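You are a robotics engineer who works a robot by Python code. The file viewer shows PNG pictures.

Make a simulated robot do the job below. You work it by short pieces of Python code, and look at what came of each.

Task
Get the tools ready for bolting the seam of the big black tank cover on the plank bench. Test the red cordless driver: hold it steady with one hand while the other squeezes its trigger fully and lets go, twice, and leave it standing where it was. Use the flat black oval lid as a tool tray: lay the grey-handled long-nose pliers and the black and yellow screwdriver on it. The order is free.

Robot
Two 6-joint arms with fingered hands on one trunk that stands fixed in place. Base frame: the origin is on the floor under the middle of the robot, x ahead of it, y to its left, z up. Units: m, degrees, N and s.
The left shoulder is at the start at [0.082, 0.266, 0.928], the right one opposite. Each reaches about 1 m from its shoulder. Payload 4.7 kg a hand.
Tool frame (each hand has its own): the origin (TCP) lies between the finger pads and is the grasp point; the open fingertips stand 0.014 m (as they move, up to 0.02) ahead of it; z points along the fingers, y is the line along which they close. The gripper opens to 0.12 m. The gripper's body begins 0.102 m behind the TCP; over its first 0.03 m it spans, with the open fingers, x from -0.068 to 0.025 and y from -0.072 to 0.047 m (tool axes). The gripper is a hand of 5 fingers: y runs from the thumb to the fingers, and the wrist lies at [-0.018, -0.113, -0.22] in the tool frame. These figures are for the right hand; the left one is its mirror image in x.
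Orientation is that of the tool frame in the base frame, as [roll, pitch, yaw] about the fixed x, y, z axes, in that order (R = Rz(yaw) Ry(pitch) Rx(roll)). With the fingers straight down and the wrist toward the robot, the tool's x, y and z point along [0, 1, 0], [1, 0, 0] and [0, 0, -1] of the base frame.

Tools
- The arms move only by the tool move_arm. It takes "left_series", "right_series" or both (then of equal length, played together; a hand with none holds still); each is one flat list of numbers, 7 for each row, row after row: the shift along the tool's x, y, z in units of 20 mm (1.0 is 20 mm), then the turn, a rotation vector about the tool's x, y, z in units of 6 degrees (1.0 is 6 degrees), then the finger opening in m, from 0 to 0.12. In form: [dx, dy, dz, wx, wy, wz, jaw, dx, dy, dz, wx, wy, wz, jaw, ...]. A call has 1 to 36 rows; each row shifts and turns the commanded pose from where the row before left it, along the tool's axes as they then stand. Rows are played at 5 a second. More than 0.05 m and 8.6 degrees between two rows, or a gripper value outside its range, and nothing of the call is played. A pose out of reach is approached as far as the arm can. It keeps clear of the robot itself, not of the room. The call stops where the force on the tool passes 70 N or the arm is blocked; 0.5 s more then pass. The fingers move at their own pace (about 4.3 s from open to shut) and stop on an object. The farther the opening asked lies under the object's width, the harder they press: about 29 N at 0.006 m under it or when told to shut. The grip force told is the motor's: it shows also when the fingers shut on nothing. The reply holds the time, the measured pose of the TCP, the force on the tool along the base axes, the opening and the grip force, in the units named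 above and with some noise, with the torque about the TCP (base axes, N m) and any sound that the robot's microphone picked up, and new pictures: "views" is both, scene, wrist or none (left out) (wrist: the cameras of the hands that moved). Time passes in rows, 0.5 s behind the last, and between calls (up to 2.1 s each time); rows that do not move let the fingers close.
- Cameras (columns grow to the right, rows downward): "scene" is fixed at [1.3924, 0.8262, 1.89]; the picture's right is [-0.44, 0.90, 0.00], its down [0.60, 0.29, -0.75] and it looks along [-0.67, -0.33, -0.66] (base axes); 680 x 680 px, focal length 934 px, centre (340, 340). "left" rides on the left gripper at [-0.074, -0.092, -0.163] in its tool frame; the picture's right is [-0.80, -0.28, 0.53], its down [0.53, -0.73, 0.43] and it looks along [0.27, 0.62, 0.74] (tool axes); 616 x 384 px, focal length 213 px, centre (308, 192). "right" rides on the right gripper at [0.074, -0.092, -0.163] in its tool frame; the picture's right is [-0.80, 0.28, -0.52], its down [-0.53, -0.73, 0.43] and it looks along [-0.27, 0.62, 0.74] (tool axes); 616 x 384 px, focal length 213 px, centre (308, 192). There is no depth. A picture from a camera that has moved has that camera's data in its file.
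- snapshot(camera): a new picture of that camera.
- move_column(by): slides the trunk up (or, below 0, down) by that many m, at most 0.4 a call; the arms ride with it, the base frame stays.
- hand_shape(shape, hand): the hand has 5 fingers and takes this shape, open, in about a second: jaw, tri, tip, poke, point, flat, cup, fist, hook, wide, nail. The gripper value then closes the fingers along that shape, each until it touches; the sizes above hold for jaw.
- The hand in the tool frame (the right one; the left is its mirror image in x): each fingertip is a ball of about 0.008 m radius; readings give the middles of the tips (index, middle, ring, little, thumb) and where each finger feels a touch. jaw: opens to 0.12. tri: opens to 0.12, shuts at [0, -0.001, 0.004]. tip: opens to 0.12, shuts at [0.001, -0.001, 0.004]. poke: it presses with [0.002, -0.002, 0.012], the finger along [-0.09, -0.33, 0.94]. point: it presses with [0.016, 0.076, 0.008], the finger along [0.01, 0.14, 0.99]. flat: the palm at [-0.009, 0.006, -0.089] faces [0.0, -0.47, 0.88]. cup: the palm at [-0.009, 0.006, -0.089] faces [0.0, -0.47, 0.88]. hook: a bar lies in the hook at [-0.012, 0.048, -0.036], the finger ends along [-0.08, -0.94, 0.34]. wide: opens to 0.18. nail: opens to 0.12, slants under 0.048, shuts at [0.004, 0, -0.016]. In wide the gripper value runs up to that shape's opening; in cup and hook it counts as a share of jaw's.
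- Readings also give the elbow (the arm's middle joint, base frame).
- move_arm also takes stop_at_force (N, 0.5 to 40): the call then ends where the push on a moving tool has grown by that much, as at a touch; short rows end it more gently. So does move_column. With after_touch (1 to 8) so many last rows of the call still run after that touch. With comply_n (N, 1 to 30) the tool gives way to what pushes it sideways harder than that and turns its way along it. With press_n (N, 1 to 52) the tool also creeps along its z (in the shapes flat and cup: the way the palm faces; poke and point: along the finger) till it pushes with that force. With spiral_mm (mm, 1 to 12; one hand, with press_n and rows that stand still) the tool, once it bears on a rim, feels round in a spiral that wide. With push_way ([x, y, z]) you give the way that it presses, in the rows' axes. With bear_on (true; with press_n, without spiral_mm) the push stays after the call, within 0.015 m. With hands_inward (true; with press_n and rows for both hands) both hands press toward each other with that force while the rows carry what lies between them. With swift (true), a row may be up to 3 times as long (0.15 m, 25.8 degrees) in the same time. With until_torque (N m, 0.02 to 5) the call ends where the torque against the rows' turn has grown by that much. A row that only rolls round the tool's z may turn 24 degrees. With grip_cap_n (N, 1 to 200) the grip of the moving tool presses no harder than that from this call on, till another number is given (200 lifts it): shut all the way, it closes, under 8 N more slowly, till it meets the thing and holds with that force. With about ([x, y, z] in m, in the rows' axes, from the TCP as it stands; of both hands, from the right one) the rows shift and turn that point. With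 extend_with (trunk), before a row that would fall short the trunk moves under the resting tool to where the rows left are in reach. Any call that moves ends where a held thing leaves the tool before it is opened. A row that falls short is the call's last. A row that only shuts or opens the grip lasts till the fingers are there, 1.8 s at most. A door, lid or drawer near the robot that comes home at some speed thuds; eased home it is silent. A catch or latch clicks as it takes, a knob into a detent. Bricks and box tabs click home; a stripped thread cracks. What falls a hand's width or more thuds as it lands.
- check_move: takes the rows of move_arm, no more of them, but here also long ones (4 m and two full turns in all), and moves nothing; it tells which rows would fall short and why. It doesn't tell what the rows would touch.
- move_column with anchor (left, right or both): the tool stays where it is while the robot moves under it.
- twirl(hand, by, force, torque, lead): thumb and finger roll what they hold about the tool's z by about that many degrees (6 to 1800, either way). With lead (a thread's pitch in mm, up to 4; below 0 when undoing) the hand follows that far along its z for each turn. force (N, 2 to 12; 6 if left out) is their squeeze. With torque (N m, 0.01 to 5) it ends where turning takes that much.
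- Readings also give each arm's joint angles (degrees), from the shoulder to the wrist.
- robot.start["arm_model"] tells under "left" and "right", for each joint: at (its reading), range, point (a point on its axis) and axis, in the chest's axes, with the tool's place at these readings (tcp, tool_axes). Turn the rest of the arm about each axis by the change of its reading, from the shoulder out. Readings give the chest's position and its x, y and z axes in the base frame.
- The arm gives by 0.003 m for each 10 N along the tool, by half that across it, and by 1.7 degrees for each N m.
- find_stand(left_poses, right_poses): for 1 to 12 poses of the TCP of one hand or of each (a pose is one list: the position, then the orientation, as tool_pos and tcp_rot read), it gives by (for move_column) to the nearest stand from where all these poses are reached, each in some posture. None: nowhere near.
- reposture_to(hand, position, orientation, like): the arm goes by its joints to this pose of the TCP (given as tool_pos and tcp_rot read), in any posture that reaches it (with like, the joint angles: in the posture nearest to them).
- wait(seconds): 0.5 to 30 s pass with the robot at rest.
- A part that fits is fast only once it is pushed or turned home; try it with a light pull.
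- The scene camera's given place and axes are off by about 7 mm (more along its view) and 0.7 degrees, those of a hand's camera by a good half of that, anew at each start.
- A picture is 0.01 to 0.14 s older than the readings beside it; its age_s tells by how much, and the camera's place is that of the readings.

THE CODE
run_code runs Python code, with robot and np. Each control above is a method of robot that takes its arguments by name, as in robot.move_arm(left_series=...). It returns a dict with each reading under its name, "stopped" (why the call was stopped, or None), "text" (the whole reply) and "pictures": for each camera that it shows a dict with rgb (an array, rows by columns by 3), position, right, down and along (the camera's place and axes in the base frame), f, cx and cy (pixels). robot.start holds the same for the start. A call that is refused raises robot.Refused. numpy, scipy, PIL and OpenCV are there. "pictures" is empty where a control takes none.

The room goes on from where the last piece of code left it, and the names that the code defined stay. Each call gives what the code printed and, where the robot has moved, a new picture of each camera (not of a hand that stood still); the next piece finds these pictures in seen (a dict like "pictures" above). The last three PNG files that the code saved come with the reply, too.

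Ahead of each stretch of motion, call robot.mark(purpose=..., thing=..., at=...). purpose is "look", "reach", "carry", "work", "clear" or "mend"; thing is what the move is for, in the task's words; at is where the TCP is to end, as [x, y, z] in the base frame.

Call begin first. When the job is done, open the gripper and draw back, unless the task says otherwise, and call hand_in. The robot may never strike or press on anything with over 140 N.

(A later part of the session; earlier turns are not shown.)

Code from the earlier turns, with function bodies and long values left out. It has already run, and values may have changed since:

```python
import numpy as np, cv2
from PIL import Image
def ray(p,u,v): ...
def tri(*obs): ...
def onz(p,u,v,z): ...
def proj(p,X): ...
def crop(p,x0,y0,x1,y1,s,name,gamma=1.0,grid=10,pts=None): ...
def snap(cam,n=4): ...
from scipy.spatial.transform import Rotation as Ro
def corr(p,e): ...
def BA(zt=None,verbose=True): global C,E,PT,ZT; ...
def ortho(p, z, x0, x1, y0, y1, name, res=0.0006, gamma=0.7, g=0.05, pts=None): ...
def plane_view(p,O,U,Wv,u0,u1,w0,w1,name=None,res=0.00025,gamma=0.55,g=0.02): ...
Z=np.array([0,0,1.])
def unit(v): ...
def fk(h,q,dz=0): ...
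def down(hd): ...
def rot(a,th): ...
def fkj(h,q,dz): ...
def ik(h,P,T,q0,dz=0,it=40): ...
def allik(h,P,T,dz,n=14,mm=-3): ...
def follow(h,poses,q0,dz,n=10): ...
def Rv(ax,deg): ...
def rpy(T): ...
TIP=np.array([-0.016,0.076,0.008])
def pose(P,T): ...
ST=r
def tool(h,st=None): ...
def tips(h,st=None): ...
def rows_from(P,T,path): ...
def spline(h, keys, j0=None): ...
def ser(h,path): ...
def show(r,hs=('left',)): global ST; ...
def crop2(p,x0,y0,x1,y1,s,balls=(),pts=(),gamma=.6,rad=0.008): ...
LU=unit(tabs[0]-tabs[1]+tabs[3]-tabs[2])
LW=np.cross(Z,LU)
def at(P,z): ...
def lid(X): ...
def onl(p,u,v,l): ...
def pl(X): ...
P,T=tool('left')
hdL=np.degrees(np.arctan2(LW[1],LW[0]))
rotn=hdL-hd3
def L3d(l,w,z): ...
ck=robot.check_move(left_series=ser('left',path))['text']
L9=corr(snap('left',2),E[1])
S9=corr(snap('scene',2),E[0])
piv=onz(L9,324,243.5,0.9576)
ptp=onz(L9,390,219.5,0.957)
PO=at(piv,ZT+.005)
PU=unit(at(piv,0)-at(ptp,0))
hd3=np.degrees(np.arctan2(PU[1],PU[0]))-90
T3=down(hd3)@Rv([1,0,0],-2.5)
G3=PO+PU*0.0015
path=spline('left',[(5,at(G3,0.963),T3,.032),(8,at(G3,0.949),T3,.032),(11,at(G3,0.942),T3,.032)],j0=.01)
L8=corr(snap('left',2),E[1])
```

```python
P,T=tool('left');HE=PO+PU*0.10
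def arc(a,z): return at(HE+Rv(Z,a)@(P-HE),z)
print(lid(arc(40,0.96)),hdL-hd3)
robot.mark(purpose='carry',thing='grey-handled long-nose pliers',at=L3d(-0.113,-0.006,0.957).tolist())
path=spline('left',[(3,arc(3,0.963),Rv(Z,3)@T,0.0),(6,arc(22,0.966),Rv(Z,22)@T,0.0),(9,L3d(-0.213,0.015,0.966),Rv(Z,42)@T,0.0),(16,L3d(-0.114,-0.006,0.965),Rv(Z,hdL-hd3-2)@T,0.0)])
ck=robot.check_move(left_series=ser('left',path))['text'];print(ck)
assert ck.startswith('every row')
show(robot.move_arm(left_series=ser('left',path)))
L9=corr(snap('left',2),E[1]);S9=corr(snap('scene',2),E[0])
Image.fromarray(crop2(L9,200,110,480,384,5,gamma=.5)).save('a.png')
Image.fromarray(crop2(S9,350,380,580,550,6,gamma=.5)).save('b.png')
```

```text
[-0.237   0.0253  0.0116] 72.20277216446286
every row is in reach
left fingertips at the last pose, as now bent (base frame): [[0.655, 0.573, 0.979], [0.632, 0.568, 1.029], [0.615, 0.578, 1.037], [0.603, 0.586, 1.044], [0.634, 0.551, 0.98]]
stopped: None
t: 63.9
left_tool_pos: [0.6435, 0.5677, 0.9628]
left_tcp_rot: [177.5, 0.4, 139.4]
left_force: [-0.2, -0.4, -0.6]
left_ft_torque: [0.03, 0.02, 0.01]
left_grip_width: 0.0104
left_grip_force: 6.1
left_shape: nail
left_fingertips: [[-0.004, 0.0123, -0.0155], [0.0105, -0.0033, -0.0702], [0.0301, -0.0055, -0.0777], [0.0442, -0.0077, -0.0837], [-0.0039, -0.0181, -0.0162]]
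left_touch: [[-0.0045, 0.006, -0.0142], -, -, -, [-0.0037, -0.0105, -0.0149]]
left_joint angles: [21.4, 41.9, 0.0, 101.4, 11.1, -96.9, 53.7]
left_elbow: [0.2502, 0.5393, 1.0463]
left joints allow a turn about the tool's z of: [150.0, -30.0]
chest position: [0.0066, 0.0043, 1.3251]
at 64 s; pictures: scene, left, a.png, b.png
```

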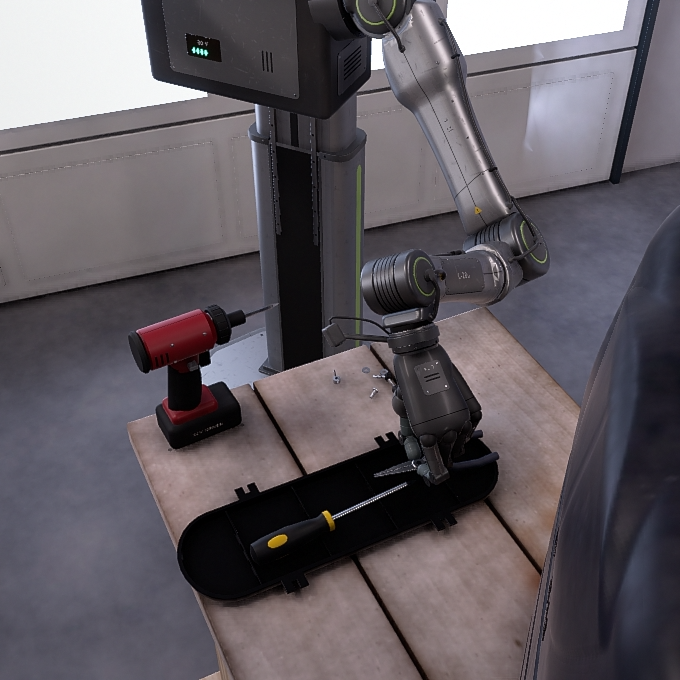

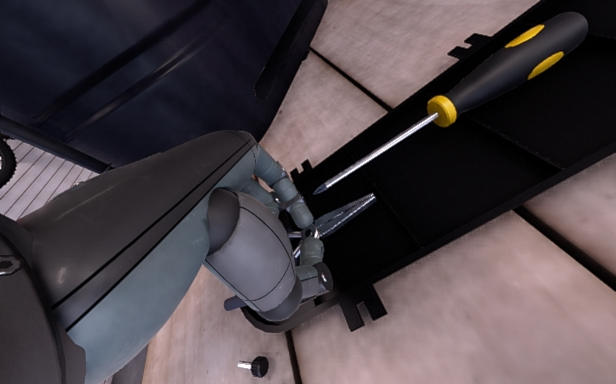

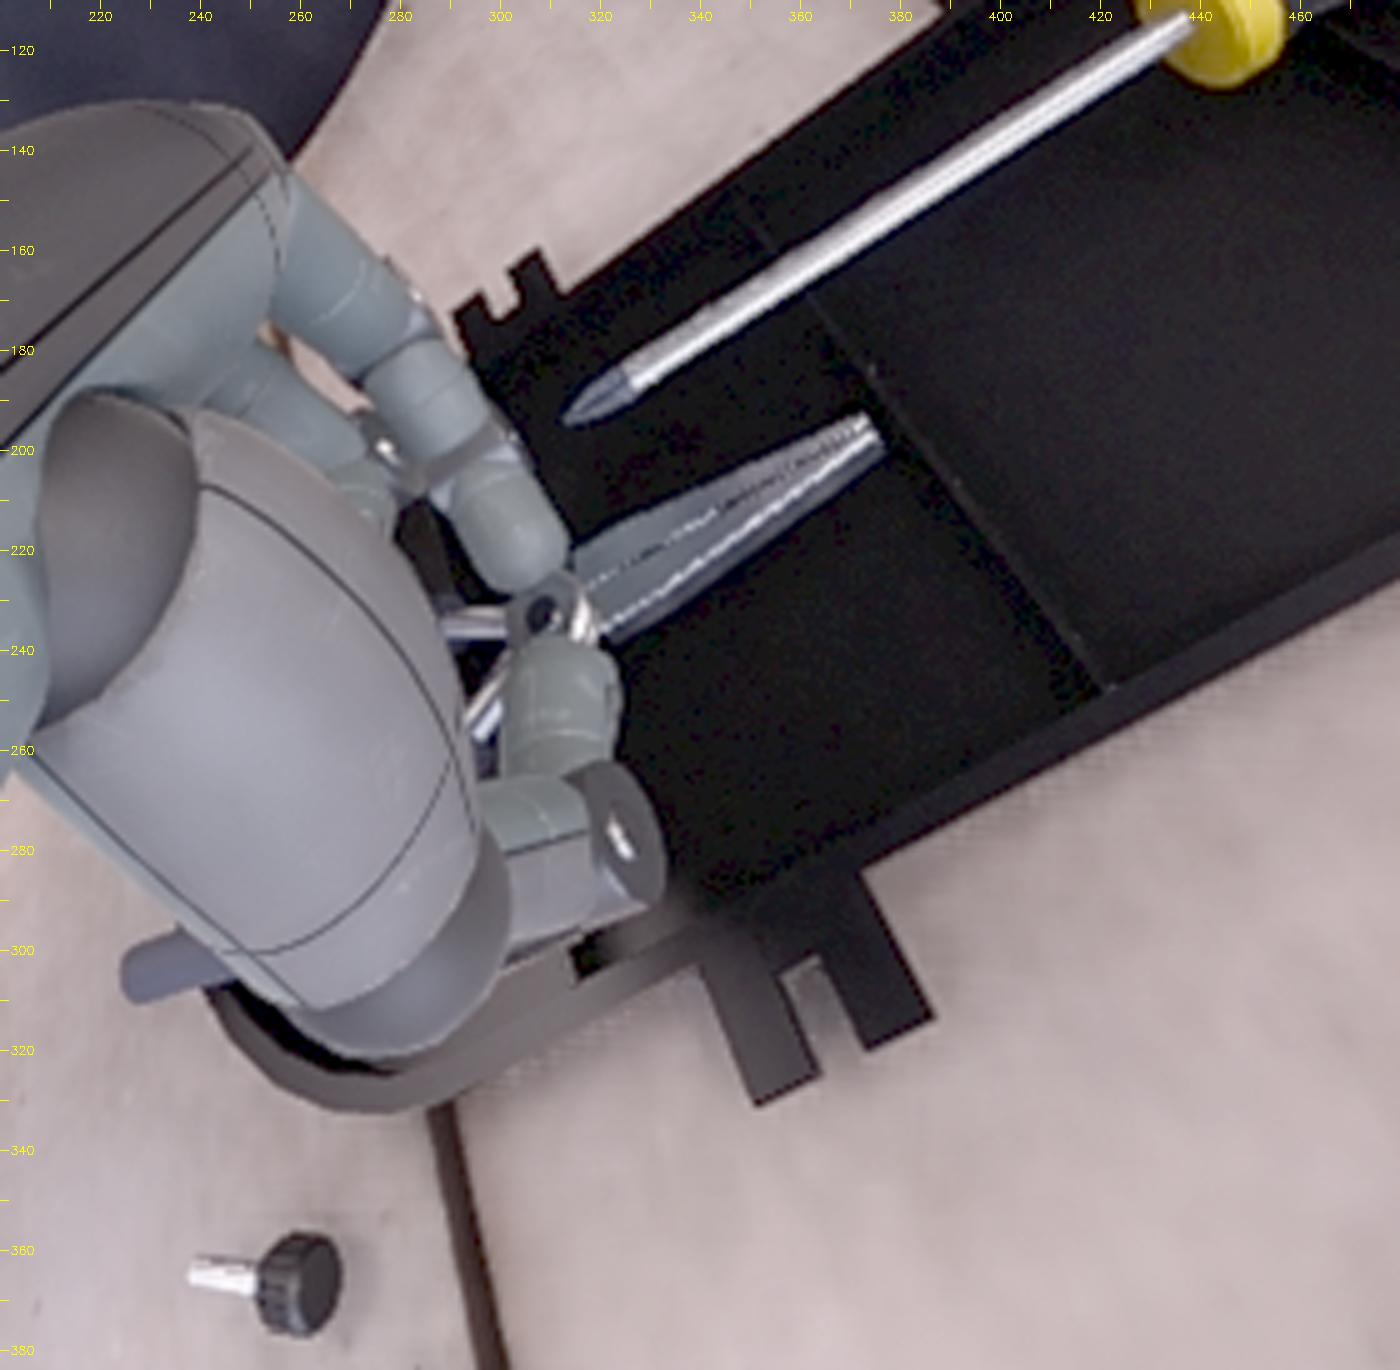

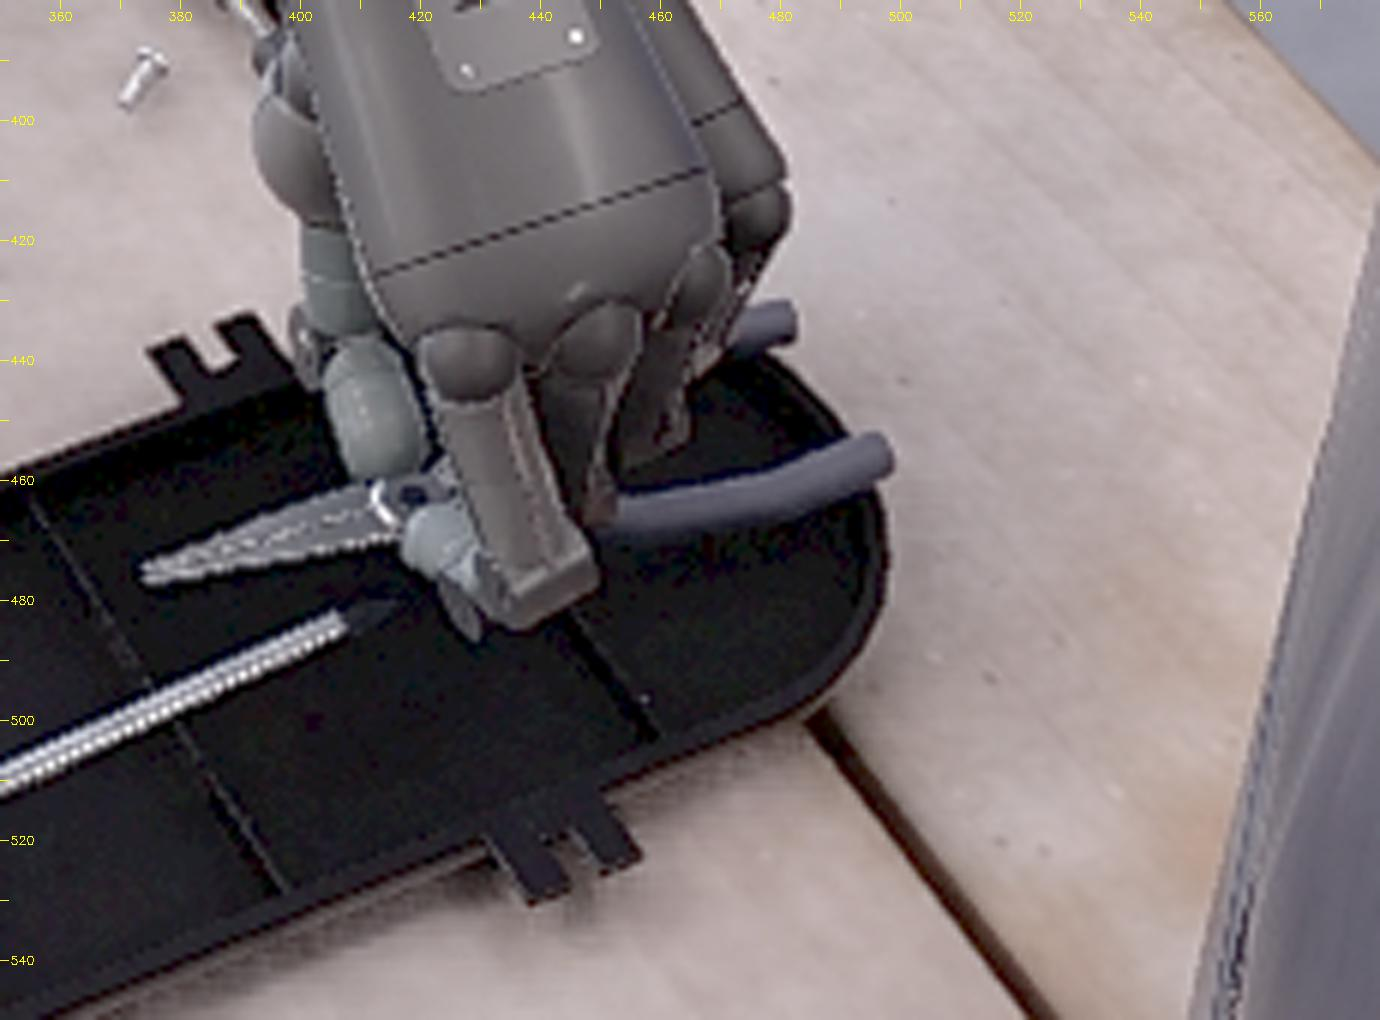

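```python
P,T=tool('left')
for nm,a,b in[('sd tip',(417,480),(312,195)),('nose',(373.7,475),(374,194.5)),('pivot',(418.7,462.3),(308,232.5)),('near end',(482.5,433.3),(225,306)),('DIP',(426,482),(302,197)),('PIP',(431,478),(283,169)),('tab',(374.3,438.3),(387,313.5)),('tab',(392.3,431.8),(351,331.3)),('tabf',(438.5,531),(308,159.5)),('tabf',(456.7,523),(290,172.7))]:
    X,e=tri((S9,*a),(L9,*b));print(nm,lid(X),e,'tool',(T.T@(X-P)).round(4))
print('far end',lid(onz(S9,498.5,455.5,ZT+0.024)),'TCP',lid(P),[lid(t) for t in tips('left')])
```

```text
sd tip [-0.0932  0.0192  0.0341] [0.0007, 0.0007] tool [-0.0213  0.027  -0.0184]
nose [-0.0492 -0.0135  0.0312] [0.0008, 0.0008] tool [-0.0665 -0.004  -0.0165]
pivot [-0.1111 -0.0087  0.0296] [0.0005, 0.0005] tool [-0.0044 -0.0017 -0.0153]
near end [-0.2167 -0.0223  0.0224] [0.0013, 0.0013] tool [ 0.1006 -0.0197 -0.0096]
DIP [-0.103   0.0256  0.0324] [0.0011, 0.0011] tool [-0.0113  0.0329 -0.0165]
PIP [-0.0997  0.0414  0.0591] [0.0015, 0.0015] tool [-0.0141  0.0501 -0.0425]
tab [-0.0851 -0.082   0.0151] [0.0005, 0.0005] tool [-0.0331 -0.0745 -0.0037]
tab [-0.1122 -0.0821  0.0151] [0.0004, 0.0004] tool [-0.006  -0.0756 -0.004 ]
tabf [-0.0867  0.0863  0.0138] [0.0005, 0.0005] tool [-0.0251  0.0934  0.0049]
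tabf [-0.1129  0.0858  0.0144] [0.0008, 0.0008] tool [0.0011 0.0919 0.004 ]
far end [-0.2122  0.0223  0.024 ] TCP [-0.1153 -0.0062  0.0144] [array([-0.111 ,  0.0053,  0.0304]), array([-0.1265, -0.0121,  0.0843]), array([-0.1463, -0.0139,  0.0916]), array([-0.1605, -0.0158,  0.0974]), array([-0.1123, -0.0251,  0.0298])]
at 64 s; pictures: none, as the robot has not moved
```

```python
P,T=tool('left');pv=np.array([-0.0044,-0.0017,-0.0153])
Tn=Rv(Z,-7)@T@Rv([1,0,0],3.5)
def tp(l,w,h,T): return L3d(l,w,ZT+h)-T@pv
robot.mark(purpose='carry',thing='grey-handled long-nose pliers',at=tp(-0.08,-0.036,0.023,Tn).tolist())
path=spline('left',[(4,tp(-0.108,-0.034,0.030,Tn),Tn,0.),(8,tp(-0.081,-0.036,0.029,Tn),Tn,0.),(11,tp(-0.08,-0.036,0.0228,Tn),Tn,0.)])
show(robot.move_arm(left_series=ser('left',path),stop_at_force=3))
L9=corr(snap('left',2),E[1]);S9=corr(snap('scene',2),E[0])
print([lid(t) for t in tips('left')[[0,4]]])
Image.fromarray(crop2(L9,200,110,480,384,5,gamma=.5)).save('a.png')
Image.fromarray(crop2(S9,300,380,530,550,6,gamma=.5)).save('b.png')
```

```text
stopped: stopped in row 11 (left hand): the force on the tool changed by as much as was asked; the commanded pose now lies on the row's line, as far along as the tool got
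t: 67.4
left_tool_pos: [0.6507, 0.5268, 0.9629]
left_tcp_rot: [-178.7, 0.2, 132.5]
left_force: [-0.7, 0.0, 0.1]
left_ft_torque: [0.03, 0.0, 0.03]
left_grip_width: 0.0091
left_grip_force: 5.6
left_shape: nail
left_fingertips: [[-0.0044, 0.0106, -0.015], [0.0105, -0.0033, -0.0702], [0.0301, -0.0055, -0.0777], [0.0442, -0.0077, -0.0837], [-0.0026, -0.0186, -0.017]]
left_touch: [[-0.0019, 0.0056, -0.0086], -, -, -, [-0.0027, -0.0108, -0.0074]]
left_joint angles: [23.5, 39.2, 0.0, 101.5, 14.2, -98.6, 48.0]
left_elbow: [0.2705, 0.5232, 1.0401]
left joints allow a turn about the tool's z of: [140.0, -30.0]
chest position: [0.0066, 0.0041, 1.3251]
stopped in row 11 (left hand): the force on the tool changed by as much as was asked; the commanded pose now lies on the row's line, as far along as the tool got
[array([-0.0783, -0.0236,  0.0293]), array([-0.0847, -0.0521,  0.0319])]
at 67 s; pictures: scene, left, a.png, b.png
```

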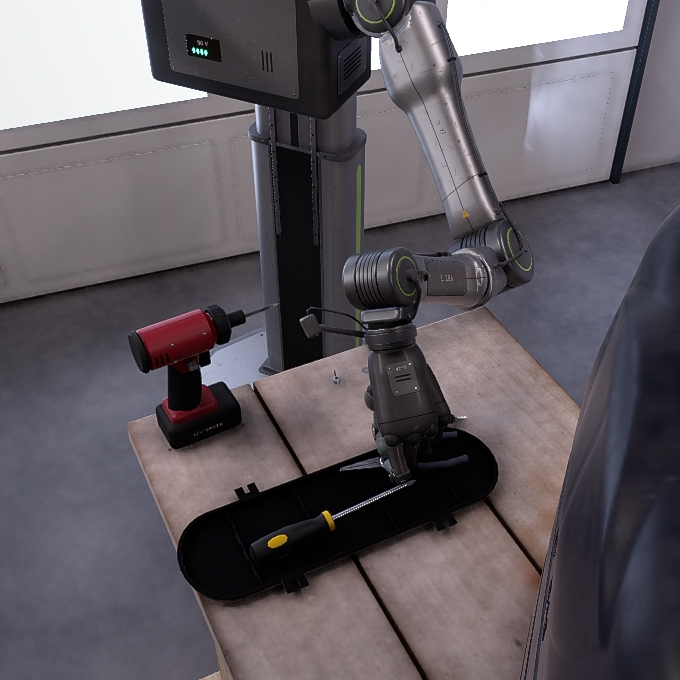

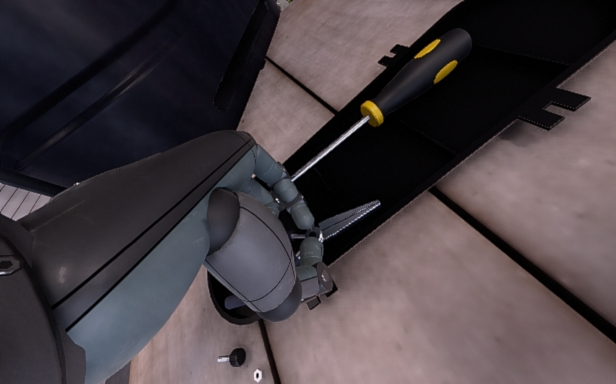

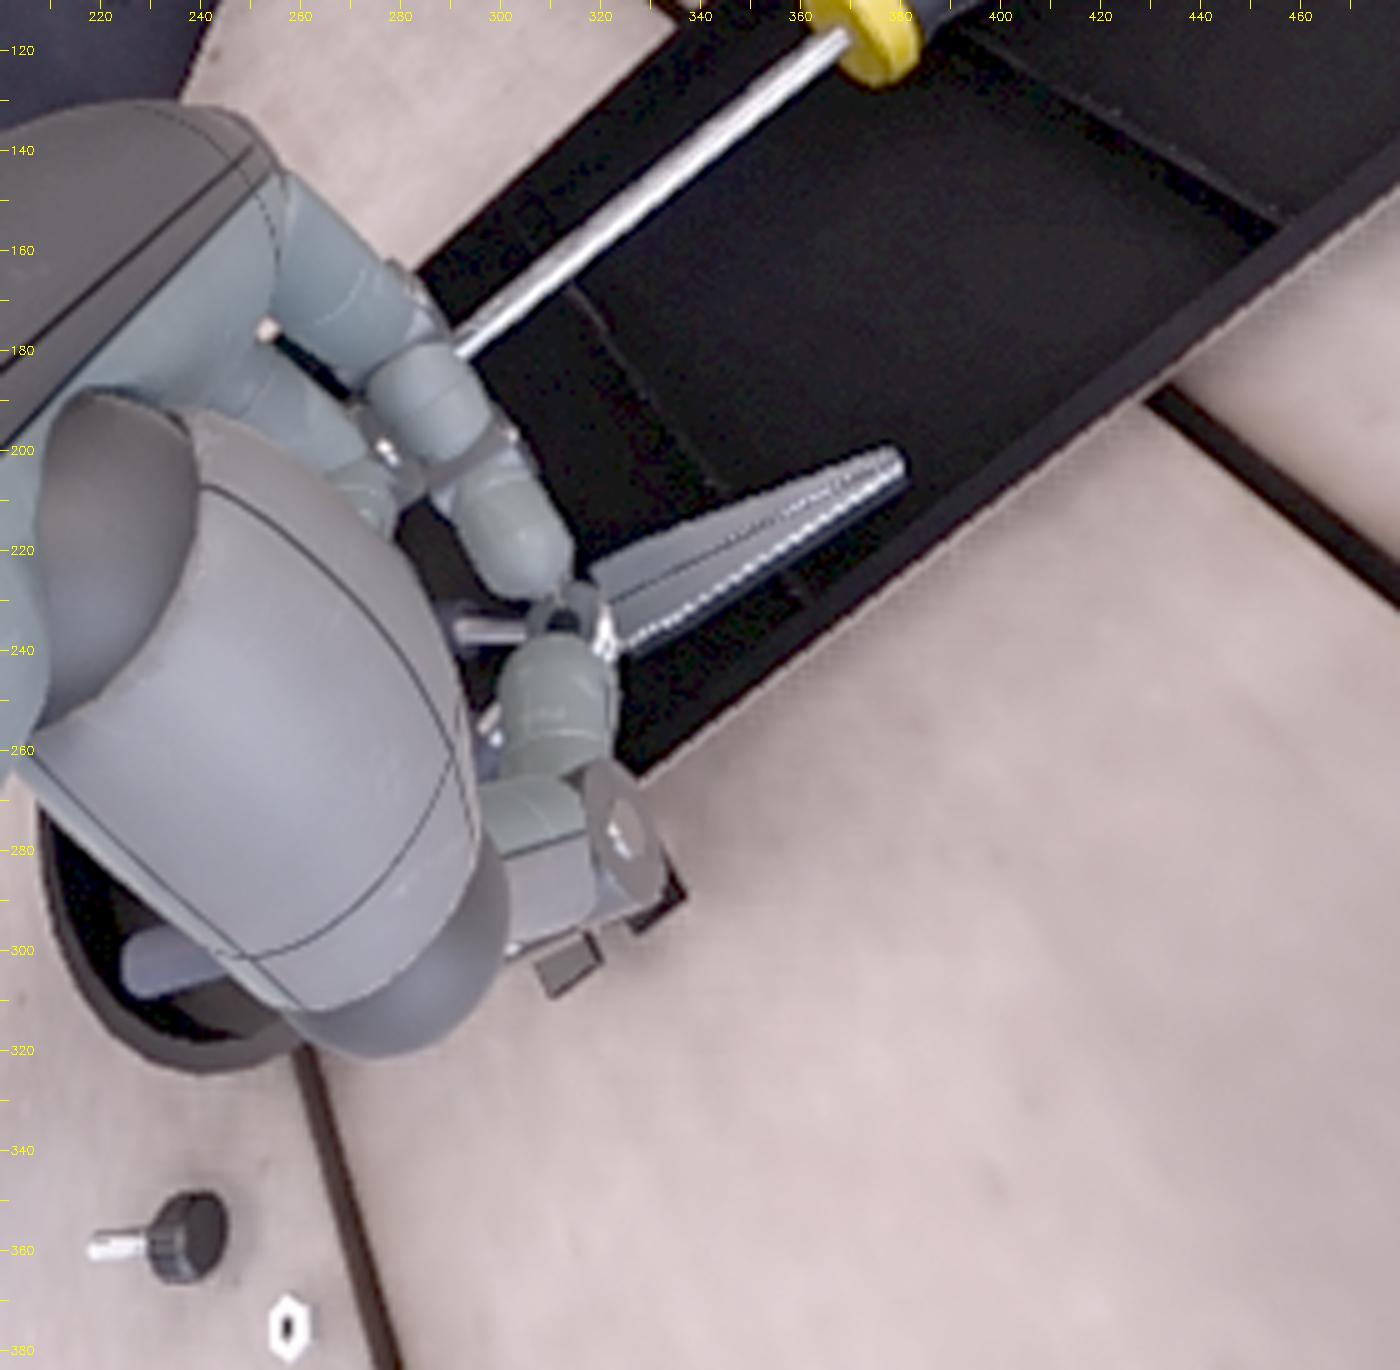

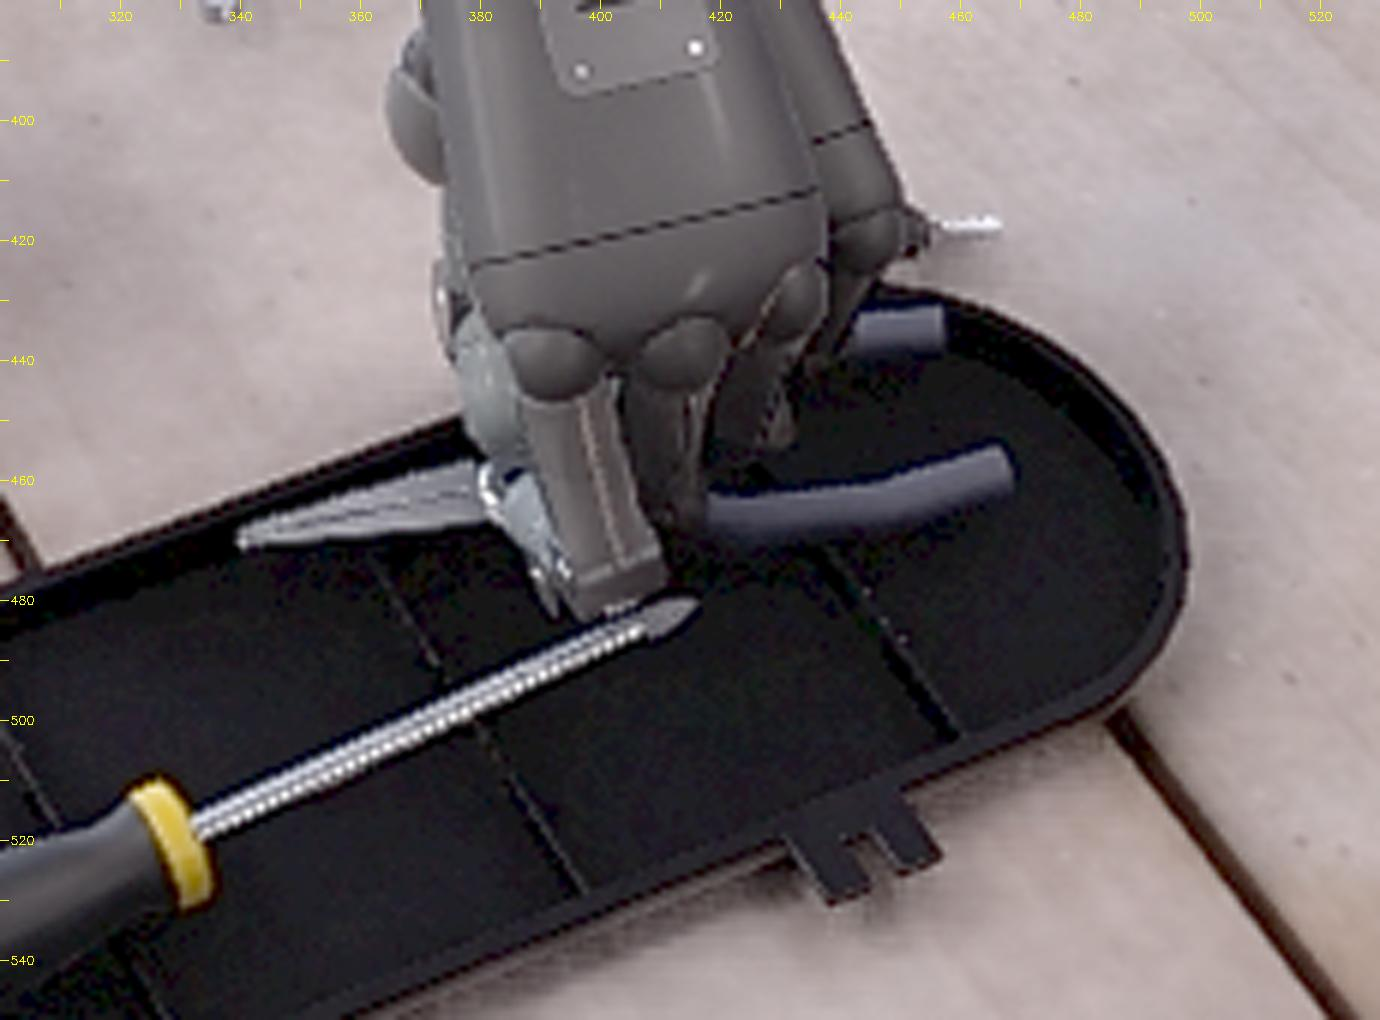

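```python
P,T=tool('left')
robot.mark(purpose='clear',thing='grey-handled long-nose pliers',at=(P+Z*.06-LU*.02-LW*.01).tolist())
path=[(P-Z*.0025,T,0.0),(P-Z*.0025,T,0.018),(P-Z*.0025-LW*.001,T,0.022),(P-Z*.001-LW*.002,T,0.022),(P+Z*.005-LW*.002,T,0.022),(P+Z*.015-LW*.003,T,0.022),(P+Z*.03-LW*.005-LU*.003,T,0.026),(P+Z*.047-LW*.008-LU*.01,T,0.03),(P+Z*.06-LW*.01-LU*.02,T,0.034)]
show(robot.move_arm(left_series=ser('left',path)))
L9=corr(snap('left',2),E[1]);S9=corr(snap('scene',2),E[0])
Image.fromarray(crop2(L9,200,110,480,384,5,gamma=.5)).save('a.png')
Image.fromarray(crop2(S9,300,380,530,550,6,gamma=.5)).save('b.png')
```

```text
stopped: None
t: 70.7
left_tool_pos: [0.6295, 0.53, 1.0201]
left_tcp_rot: [-179.1, 0.3, 132.5]
left_force: [-0.1, -0.1, 0.0]
left_ft_torque: [0.01, 0.0, 0.02]
left_grip_width: 0.033
left_grip_force: 0.1
left_shape: nail
left_fingertips: [[-0.0024, 0.0244, -0.0149], [0.0105, -0.0046, -0.0575], [0.0288, -0.0094, -0.0662], [0.043, -0.0103, -0.0739], [-0.0021, -0.0269, -0.0157]]
left_joint angles: [24.8, 45.3, 0.0, 108.3, 20.9, -105.7, 51.5]
left_elbow: [0.2676, 0.556, 1.0735]
left joints allow a turn about the tool's z of: [130.0, -10.0]
chest position: [0.0064, 0.0043, 1.3251]
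at 71 s; pictures: scene, left, a.png, b.png
```

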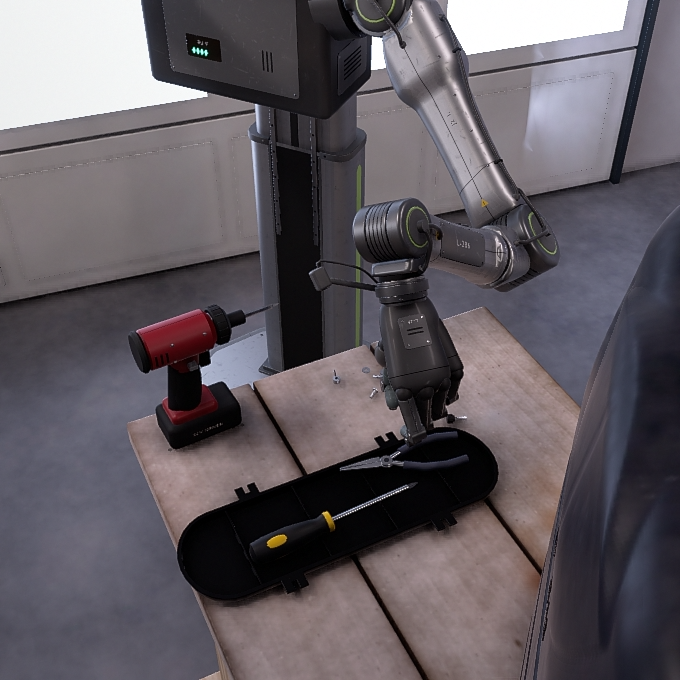

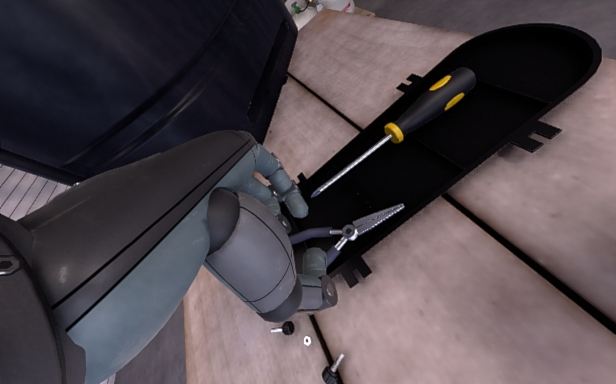

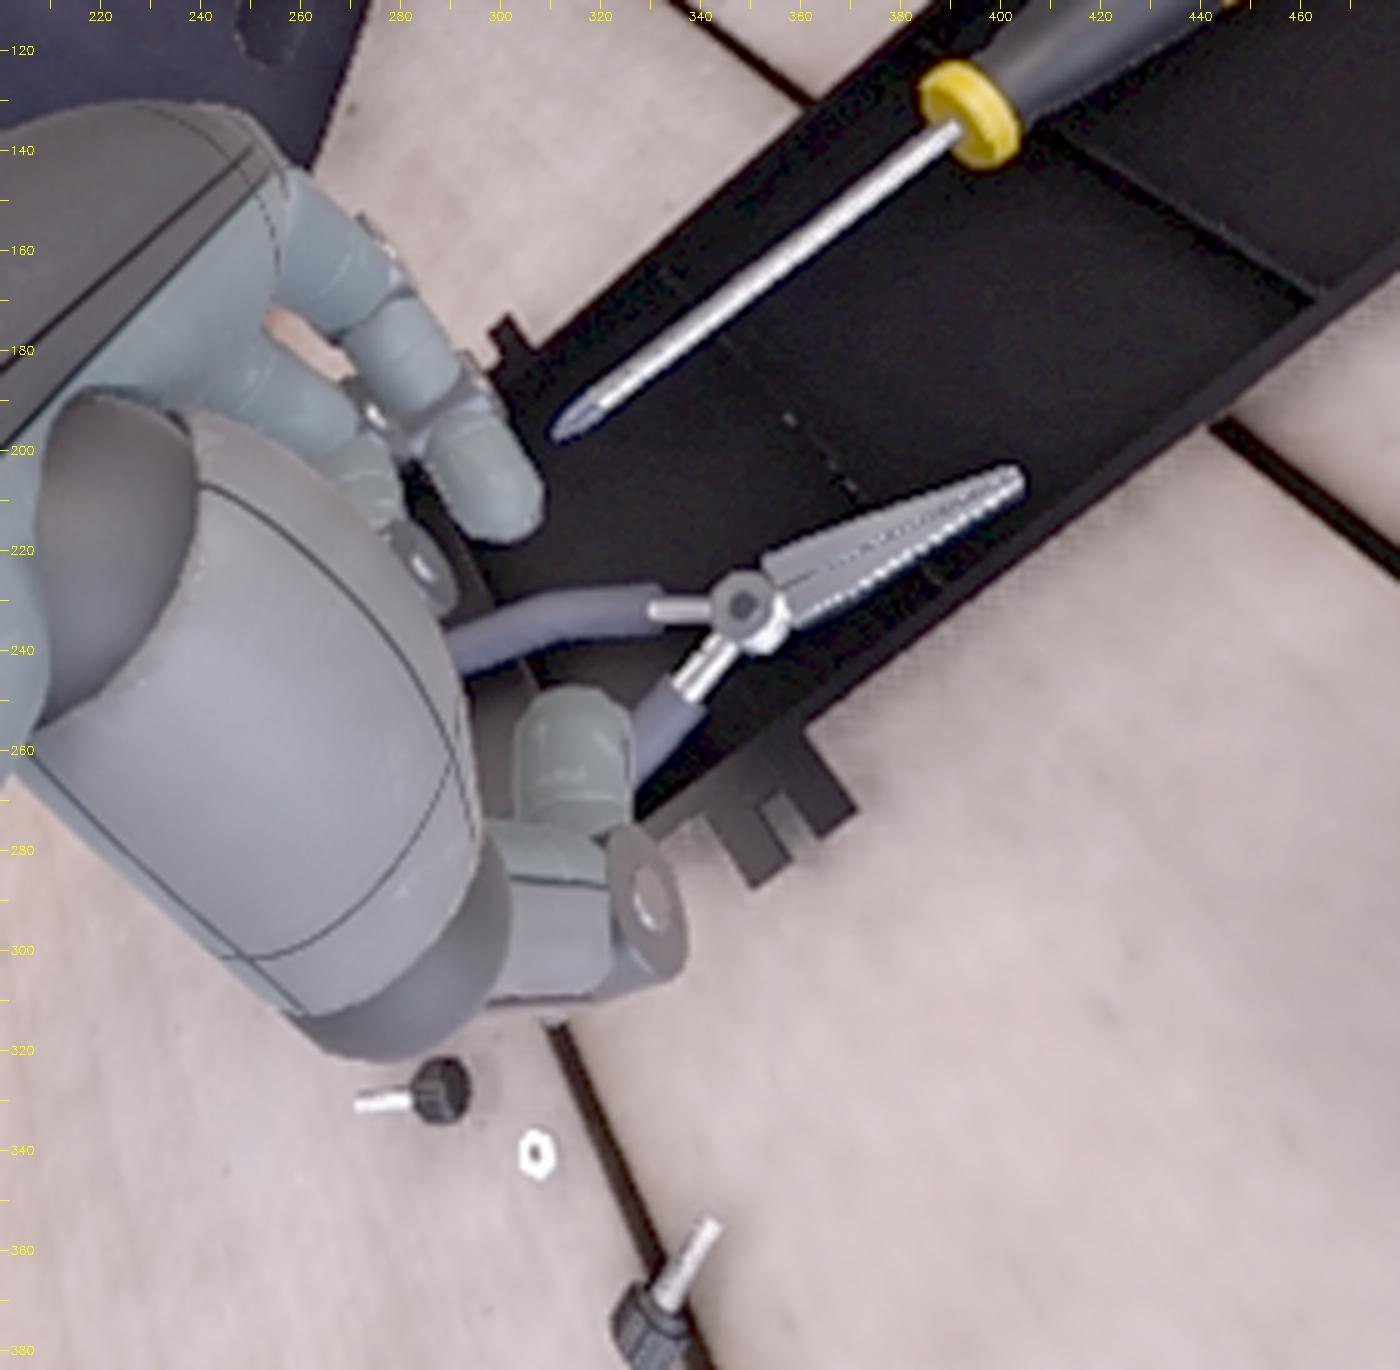

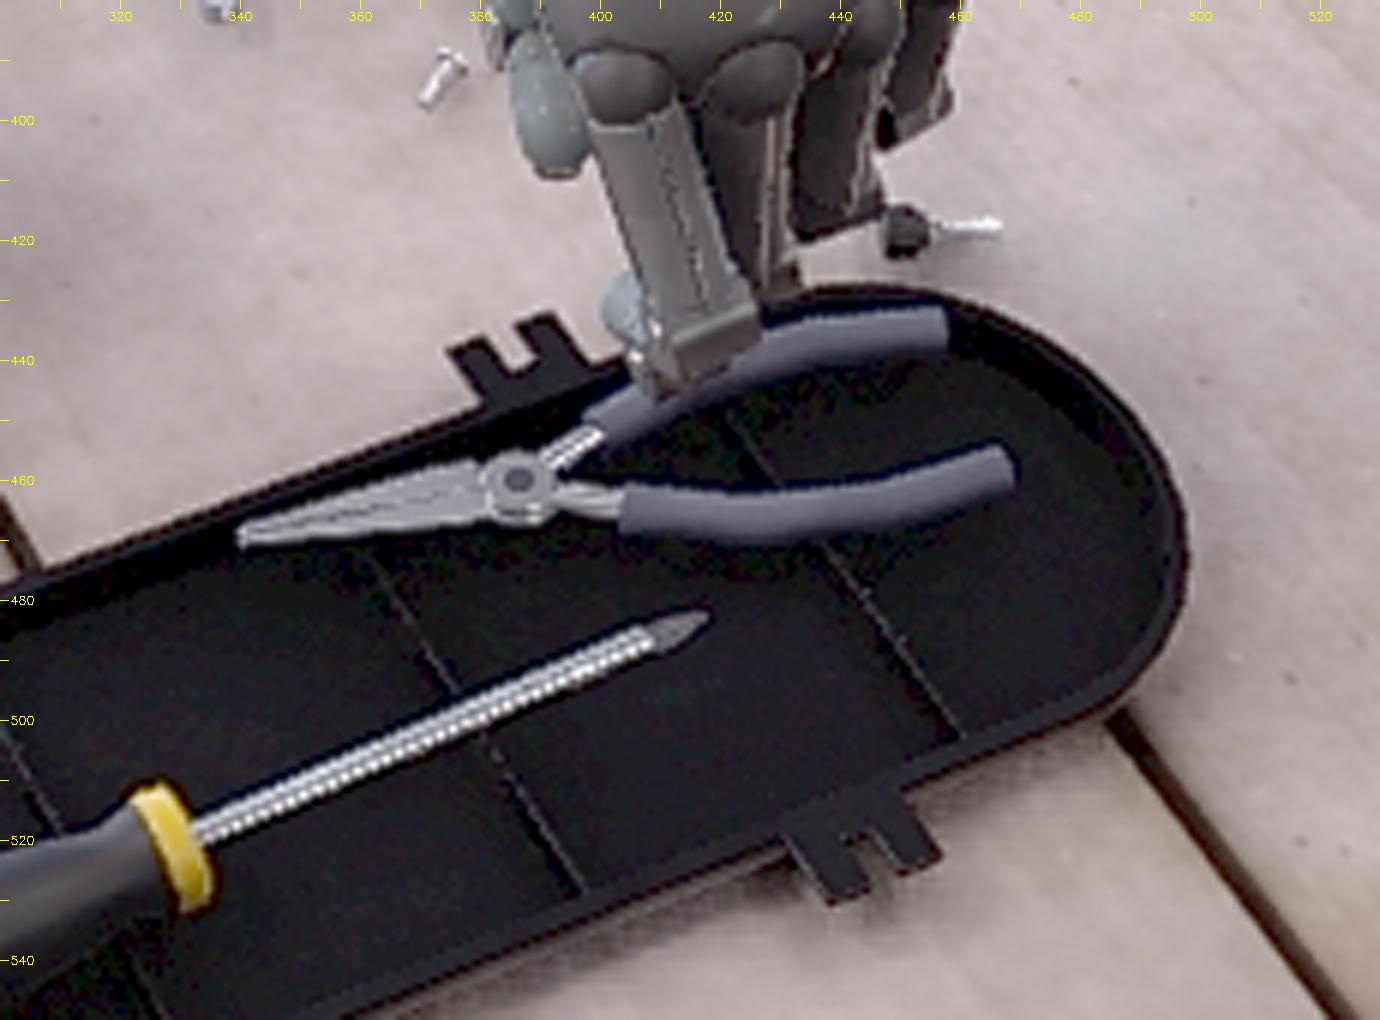

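```python
DO=(PT['dsA']+PT['dsC'])/2;DO[2]=0
DF=PT['bit']-DO;DF[2]=0;DF=unit(DF);DS=np.cross(DF,Z);ZB=PT['bit'][2]
print(DO,DF,DS,ZB)
def dr(X): X=np.array(X);return np.array([(X-DO)@DF,(X-DO)@DS,X[2]]).round(4)
plane_view(C['S'],DO,DF,Z,-0.11,0.14,0.94,1.17,'a.png',g=0.01)
Image.fromarray(np.hstack([plane_view(C[k],DO+DF*0.010,DS,Z,-0.045,0.045,0.98,1.16,res=0.0002,gamma=.45,g=.02) for k in('L0','L2','L3')])).save('b.png')
```

```text
[0.67767173 0.26706589 0.        ] [-0.82786148  0.56093259  0.        ] [ 0.56093259  0.82786148 -0.        ] 1.112832616958647
at 71 s; pictures: a.png, b.png
```

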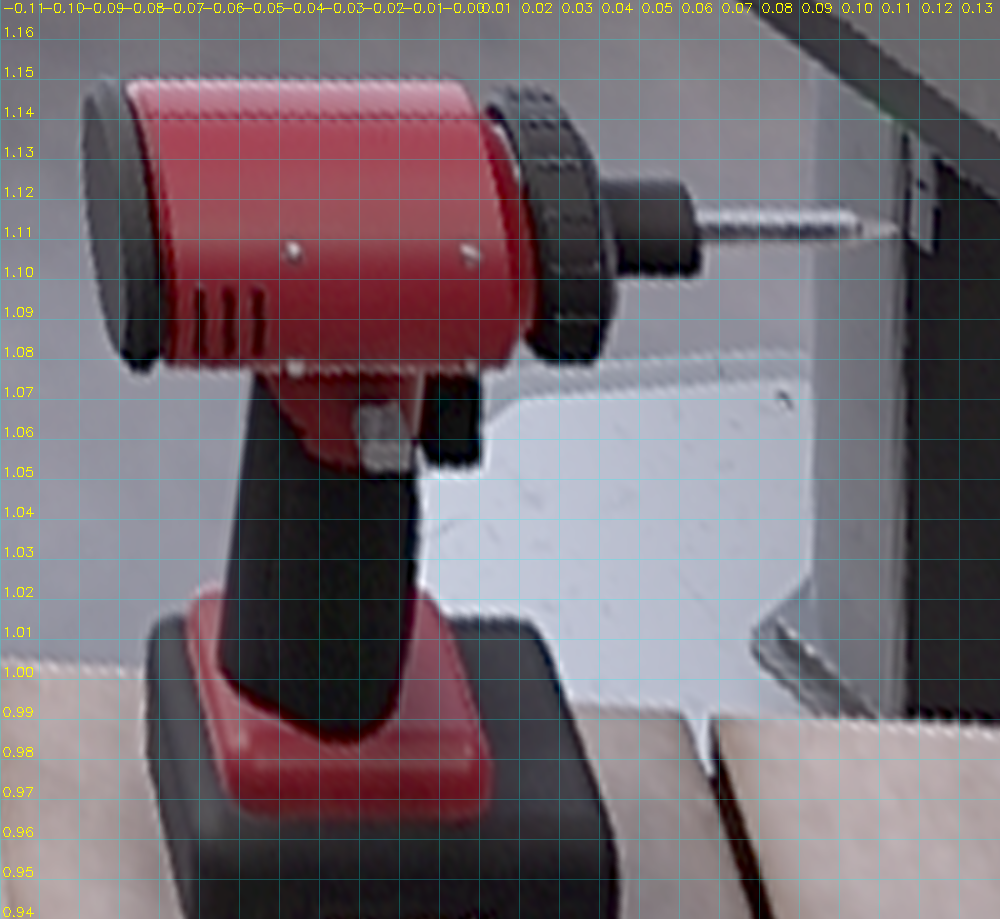

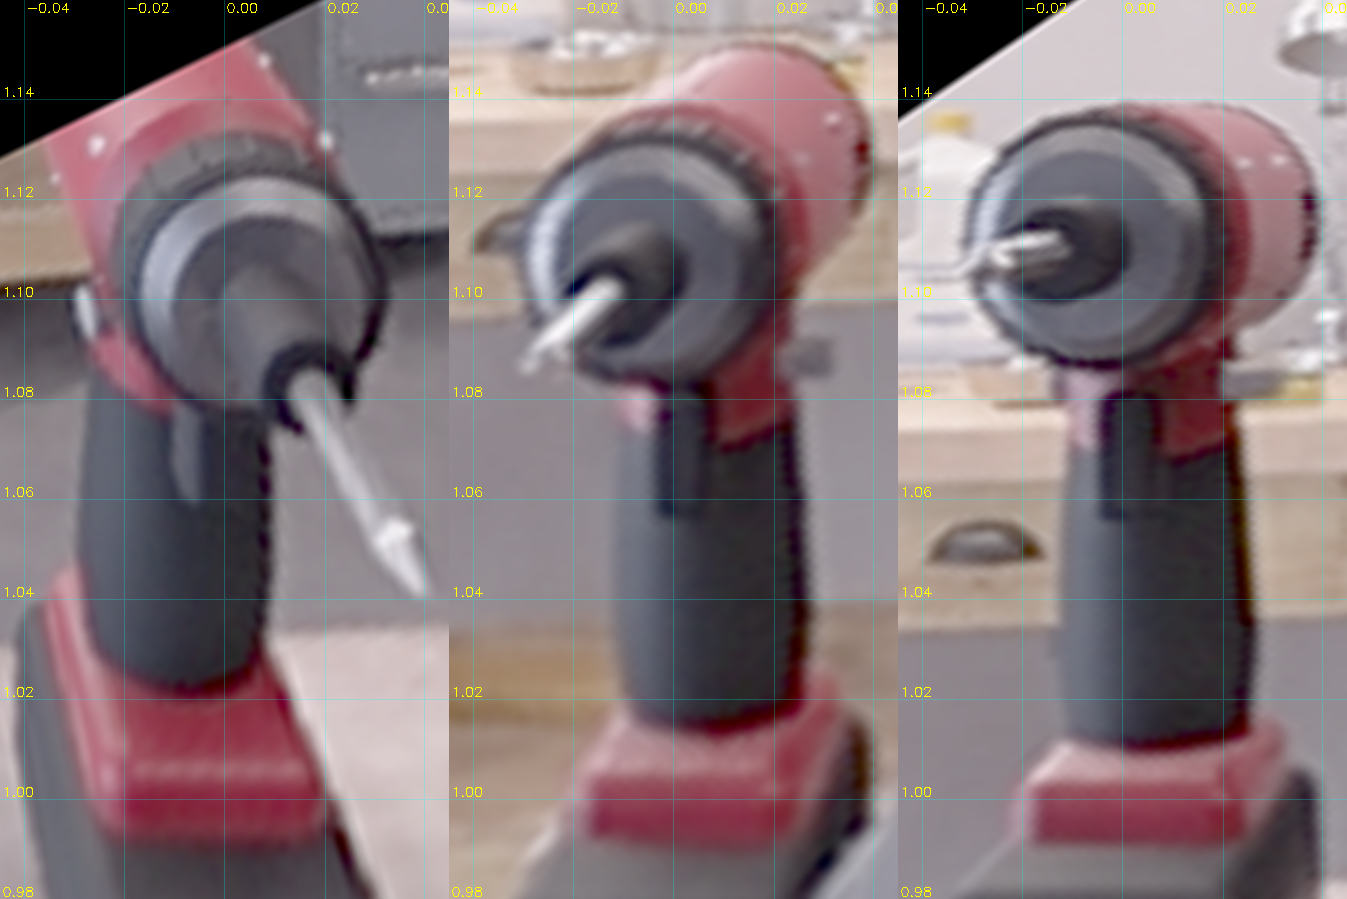

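```python
FD=unit([-0.01,0.14,0.99])
Tp=np.array([-Z,DS,-DF]).T@Rv([1,0,0],8.0);print(Tp@FD,-DF)
def D3(f,s,z): return DO+DF*f+DS*s+Z*z
def ptcp(f,s,z,T=None): T=Tp if T is None else T;return D3(f,s,z)-T@TIP
P,T=tool('left');rv=Ro.from_matrix(Tp@T.T).as_rotvec();print(np.degrees(np.linalg.norm(rv)))
Ts=lambda s:Ro.from_rotvec(rv*s).as_matrix()@T
pl_=spline('left',[(9,np.array([0.555,0.44,1.07]),Ts(.52),.12),(18,ptcp(0.14,0.025,1.072,Ts(.96)),Ts(.96),.12),(22,ptcp(0.085,0.002,1.068),Tp,.12),(26,ptcp(0.04,0,1.068),Tp,.12)])
hdD=np.degrees(np.arctan2(DS[1],DS[0]));TH=Rv(DS,15)@down(hdD)
PH=D3(-0.015,0,ZB)-TH[:,2]*0.0035
pr_=spline('right',[(18,PH-TH[:,2]*0.085,TH,.085),(26,PH,TH,.078)],j0=.12)
print(robot.check_move(left_series=ser('left',pl_),right_series=ser('right',pr_))['text'])
hp=np.array([[x,y,z] for x in(-.033,.02,.069) for y,z in[(.049,-.02),(0,-.014),(-.06,-.06),(.06,-.09),(-.07,-.15),(0,-.16)]]+[list(TIP),[-.016,.07,-.04],[-.074,-.092,-.163]])
c1,c2=PT['c1'],PT['c2'];bb=unit(at(c2,0)-at(c1,0));ba=np.cross(bb,Z)
def dbench(X):
    a=(X-c1)@ba;b=(X-c1)@bb;return np.linalg.norm([min(a,0),max(0,b-0.585,-b),max(0,X[2]-ZT)])
q=np.array(ST['left_joint angles'])
for i,(P1,T1_,j) in enumerate(pl_):
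    q,e,m=ik('left',P1,T1_,q,0.4);_,_,pts,J=fkj('left',q,0.4)
    H=P1+hp@T1_.T;bit=np.array([D3(f,0,ZB) for f in np.linspace(.04,.115,8)])
    if i%2: print(i,q.round(0),round(m),'arm-bench',round(min(dbench(pts[2]+(pts[4]-pts[2])*s) for s in np.linspace(0,1,6)),3),'hand-bench',round(min(dbench(h) for h in H),3),'bit',np.linalg.norm(H[:,None]-bit,axis=2).min().round(3))
```

```text
[ 0.82830007 -0.56019548  0.010001  ] [ 0.82786148 -0.56093259 -0.        ]
89.87279420303494
right hand would fall short: row 25 (row 25: the arm would meet the robot's body; short by 0.006 m and 0.0 degrees; the last pose is in reach with the trunk moved by -0.05 m; with extend_with the robot looks for a place from which the rows are in reach)
left fingertips at the last pose, as now bent (base frame): [[0.594, 0.267, 1.055], [0.543, 0.273, 1.042], [0.533, 0.276, 1.023], [0.528, 0.28, 1.009], [0.559, 0.229, 1.054]]
right fingertips at the last pose, as now bent (base frame): [[0.72, 0.318, 1.113], [0.736, 0.307, 1.107], [0.754, 0.296, 1.107], [0.772, 0.282, 1.123], [0.649, 0.2, 1.112]]
1 [  23.   48.    0.  110.   25. -102.   56.] 13 arm-bench 0.137 hand-bench 0.07 bit 0.12
3 [ 17.  54.   0. 117.  33. -94.  69.] 21 arm-bench 0.179 hand-bench 0.088 bit 0.12
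5 [  8.  61.   0. 125.  38. -79.  85.] 19 arm-bench 0.228 hand-bench 0.088 bit 0.115
7 [ -1.  65.   0. 131.  34. -65. 100.] 13 arm-bench 0.243 hand-bench 0.085 bit 0.111
9 [ -7.  62.   0. 134.  26. -55. 109.] 10 arm-bench 0.221 hand-bench 0.076 bit 0.094
11 [-11.  55.   0. 135.  17. -48. 114.] 9 arm-bench 0.189 hand-bench 0.064 bit 0.08
13 [-14.  44.   0. 136.  10. -39. 115.] 8 arm-bench 0.161 hand-bench 0.053 bit 0.073
15 [-16.  34.   0. 135.   7. -32. 111.] 9 arm-bench 0.151 hand-bench 0.045 bit 0.072
17 [-17.  24.   0. 134.   8. -28. 105.] 10 arm-bench 0.15 hand-bench 0.04 bit 0.054
19 [-15.  17.   0. 132.  12. -27.  96.] 12 arm-bench 0.154 hand-bench 0.037 bit 0.043
21 [-12.  11.   0. 130.  14. -28.  89.] 14 arm-bench 0.155 hand-bench 0.035 bit 0.035
23 [ -9.   7.   0. 128.  14. -29.  86.] 16 arm-bench 0.155 hand-bench 0.035 bit 0.036
25 [ -7.   6.   0. 127.  13. -30.  84.] 17 arm-bench 0.154 hand-bench 0.035 bit 0.036
at 71 s; pictures: scene
```

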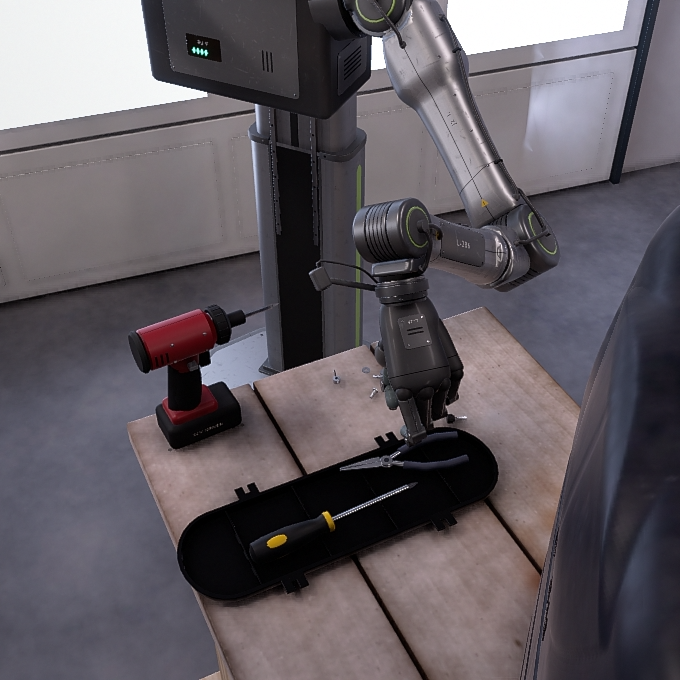

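```python
for lean,t,f in[(15,0,-.015),(20,0,-.015),(20,-3,-.018),(24,0,-.018),(24,-3,-.018)]:
    TH=Rv(DS,lean)@down(hdD)@Rv([1,0,0],-t);PH=D3(f,0,ZB)-TH[:,2]*0.0035
    pr_=spline('right',[(18,PH-TH[:,2]*0.085,TH,.085),(26,PH,TH,.078),(27,PH+TH[:,2]*.006,TH,.078),(28,PH+TH[:,2]*.012,TH,.078),(29,PH+TH[:,2]*.02,TH,.078)],j0=.12)
    print(lean,t,f,robot.check_move(right_series=ser('right',pr_))['text'].split('\n')[0])
```

```text
15 0 -0.015 right hand would fall short: row 25, 26, 27, 28, 29 (row 25: the arm would meet the robot's body; short by 0.004 m and 0.0 degrees; the last pose is in reach with the trunk moved by -0.1 m; with extend_with the robot looks for a place from which the rows are in reach)
20 0 -0.015 every row is in reach
20 -3 -0.018 every row is in reach
24 0 -0.018 every row is in reach
24 -3 -0.018 every row is in reach
at 71 s; pictures: scene
```

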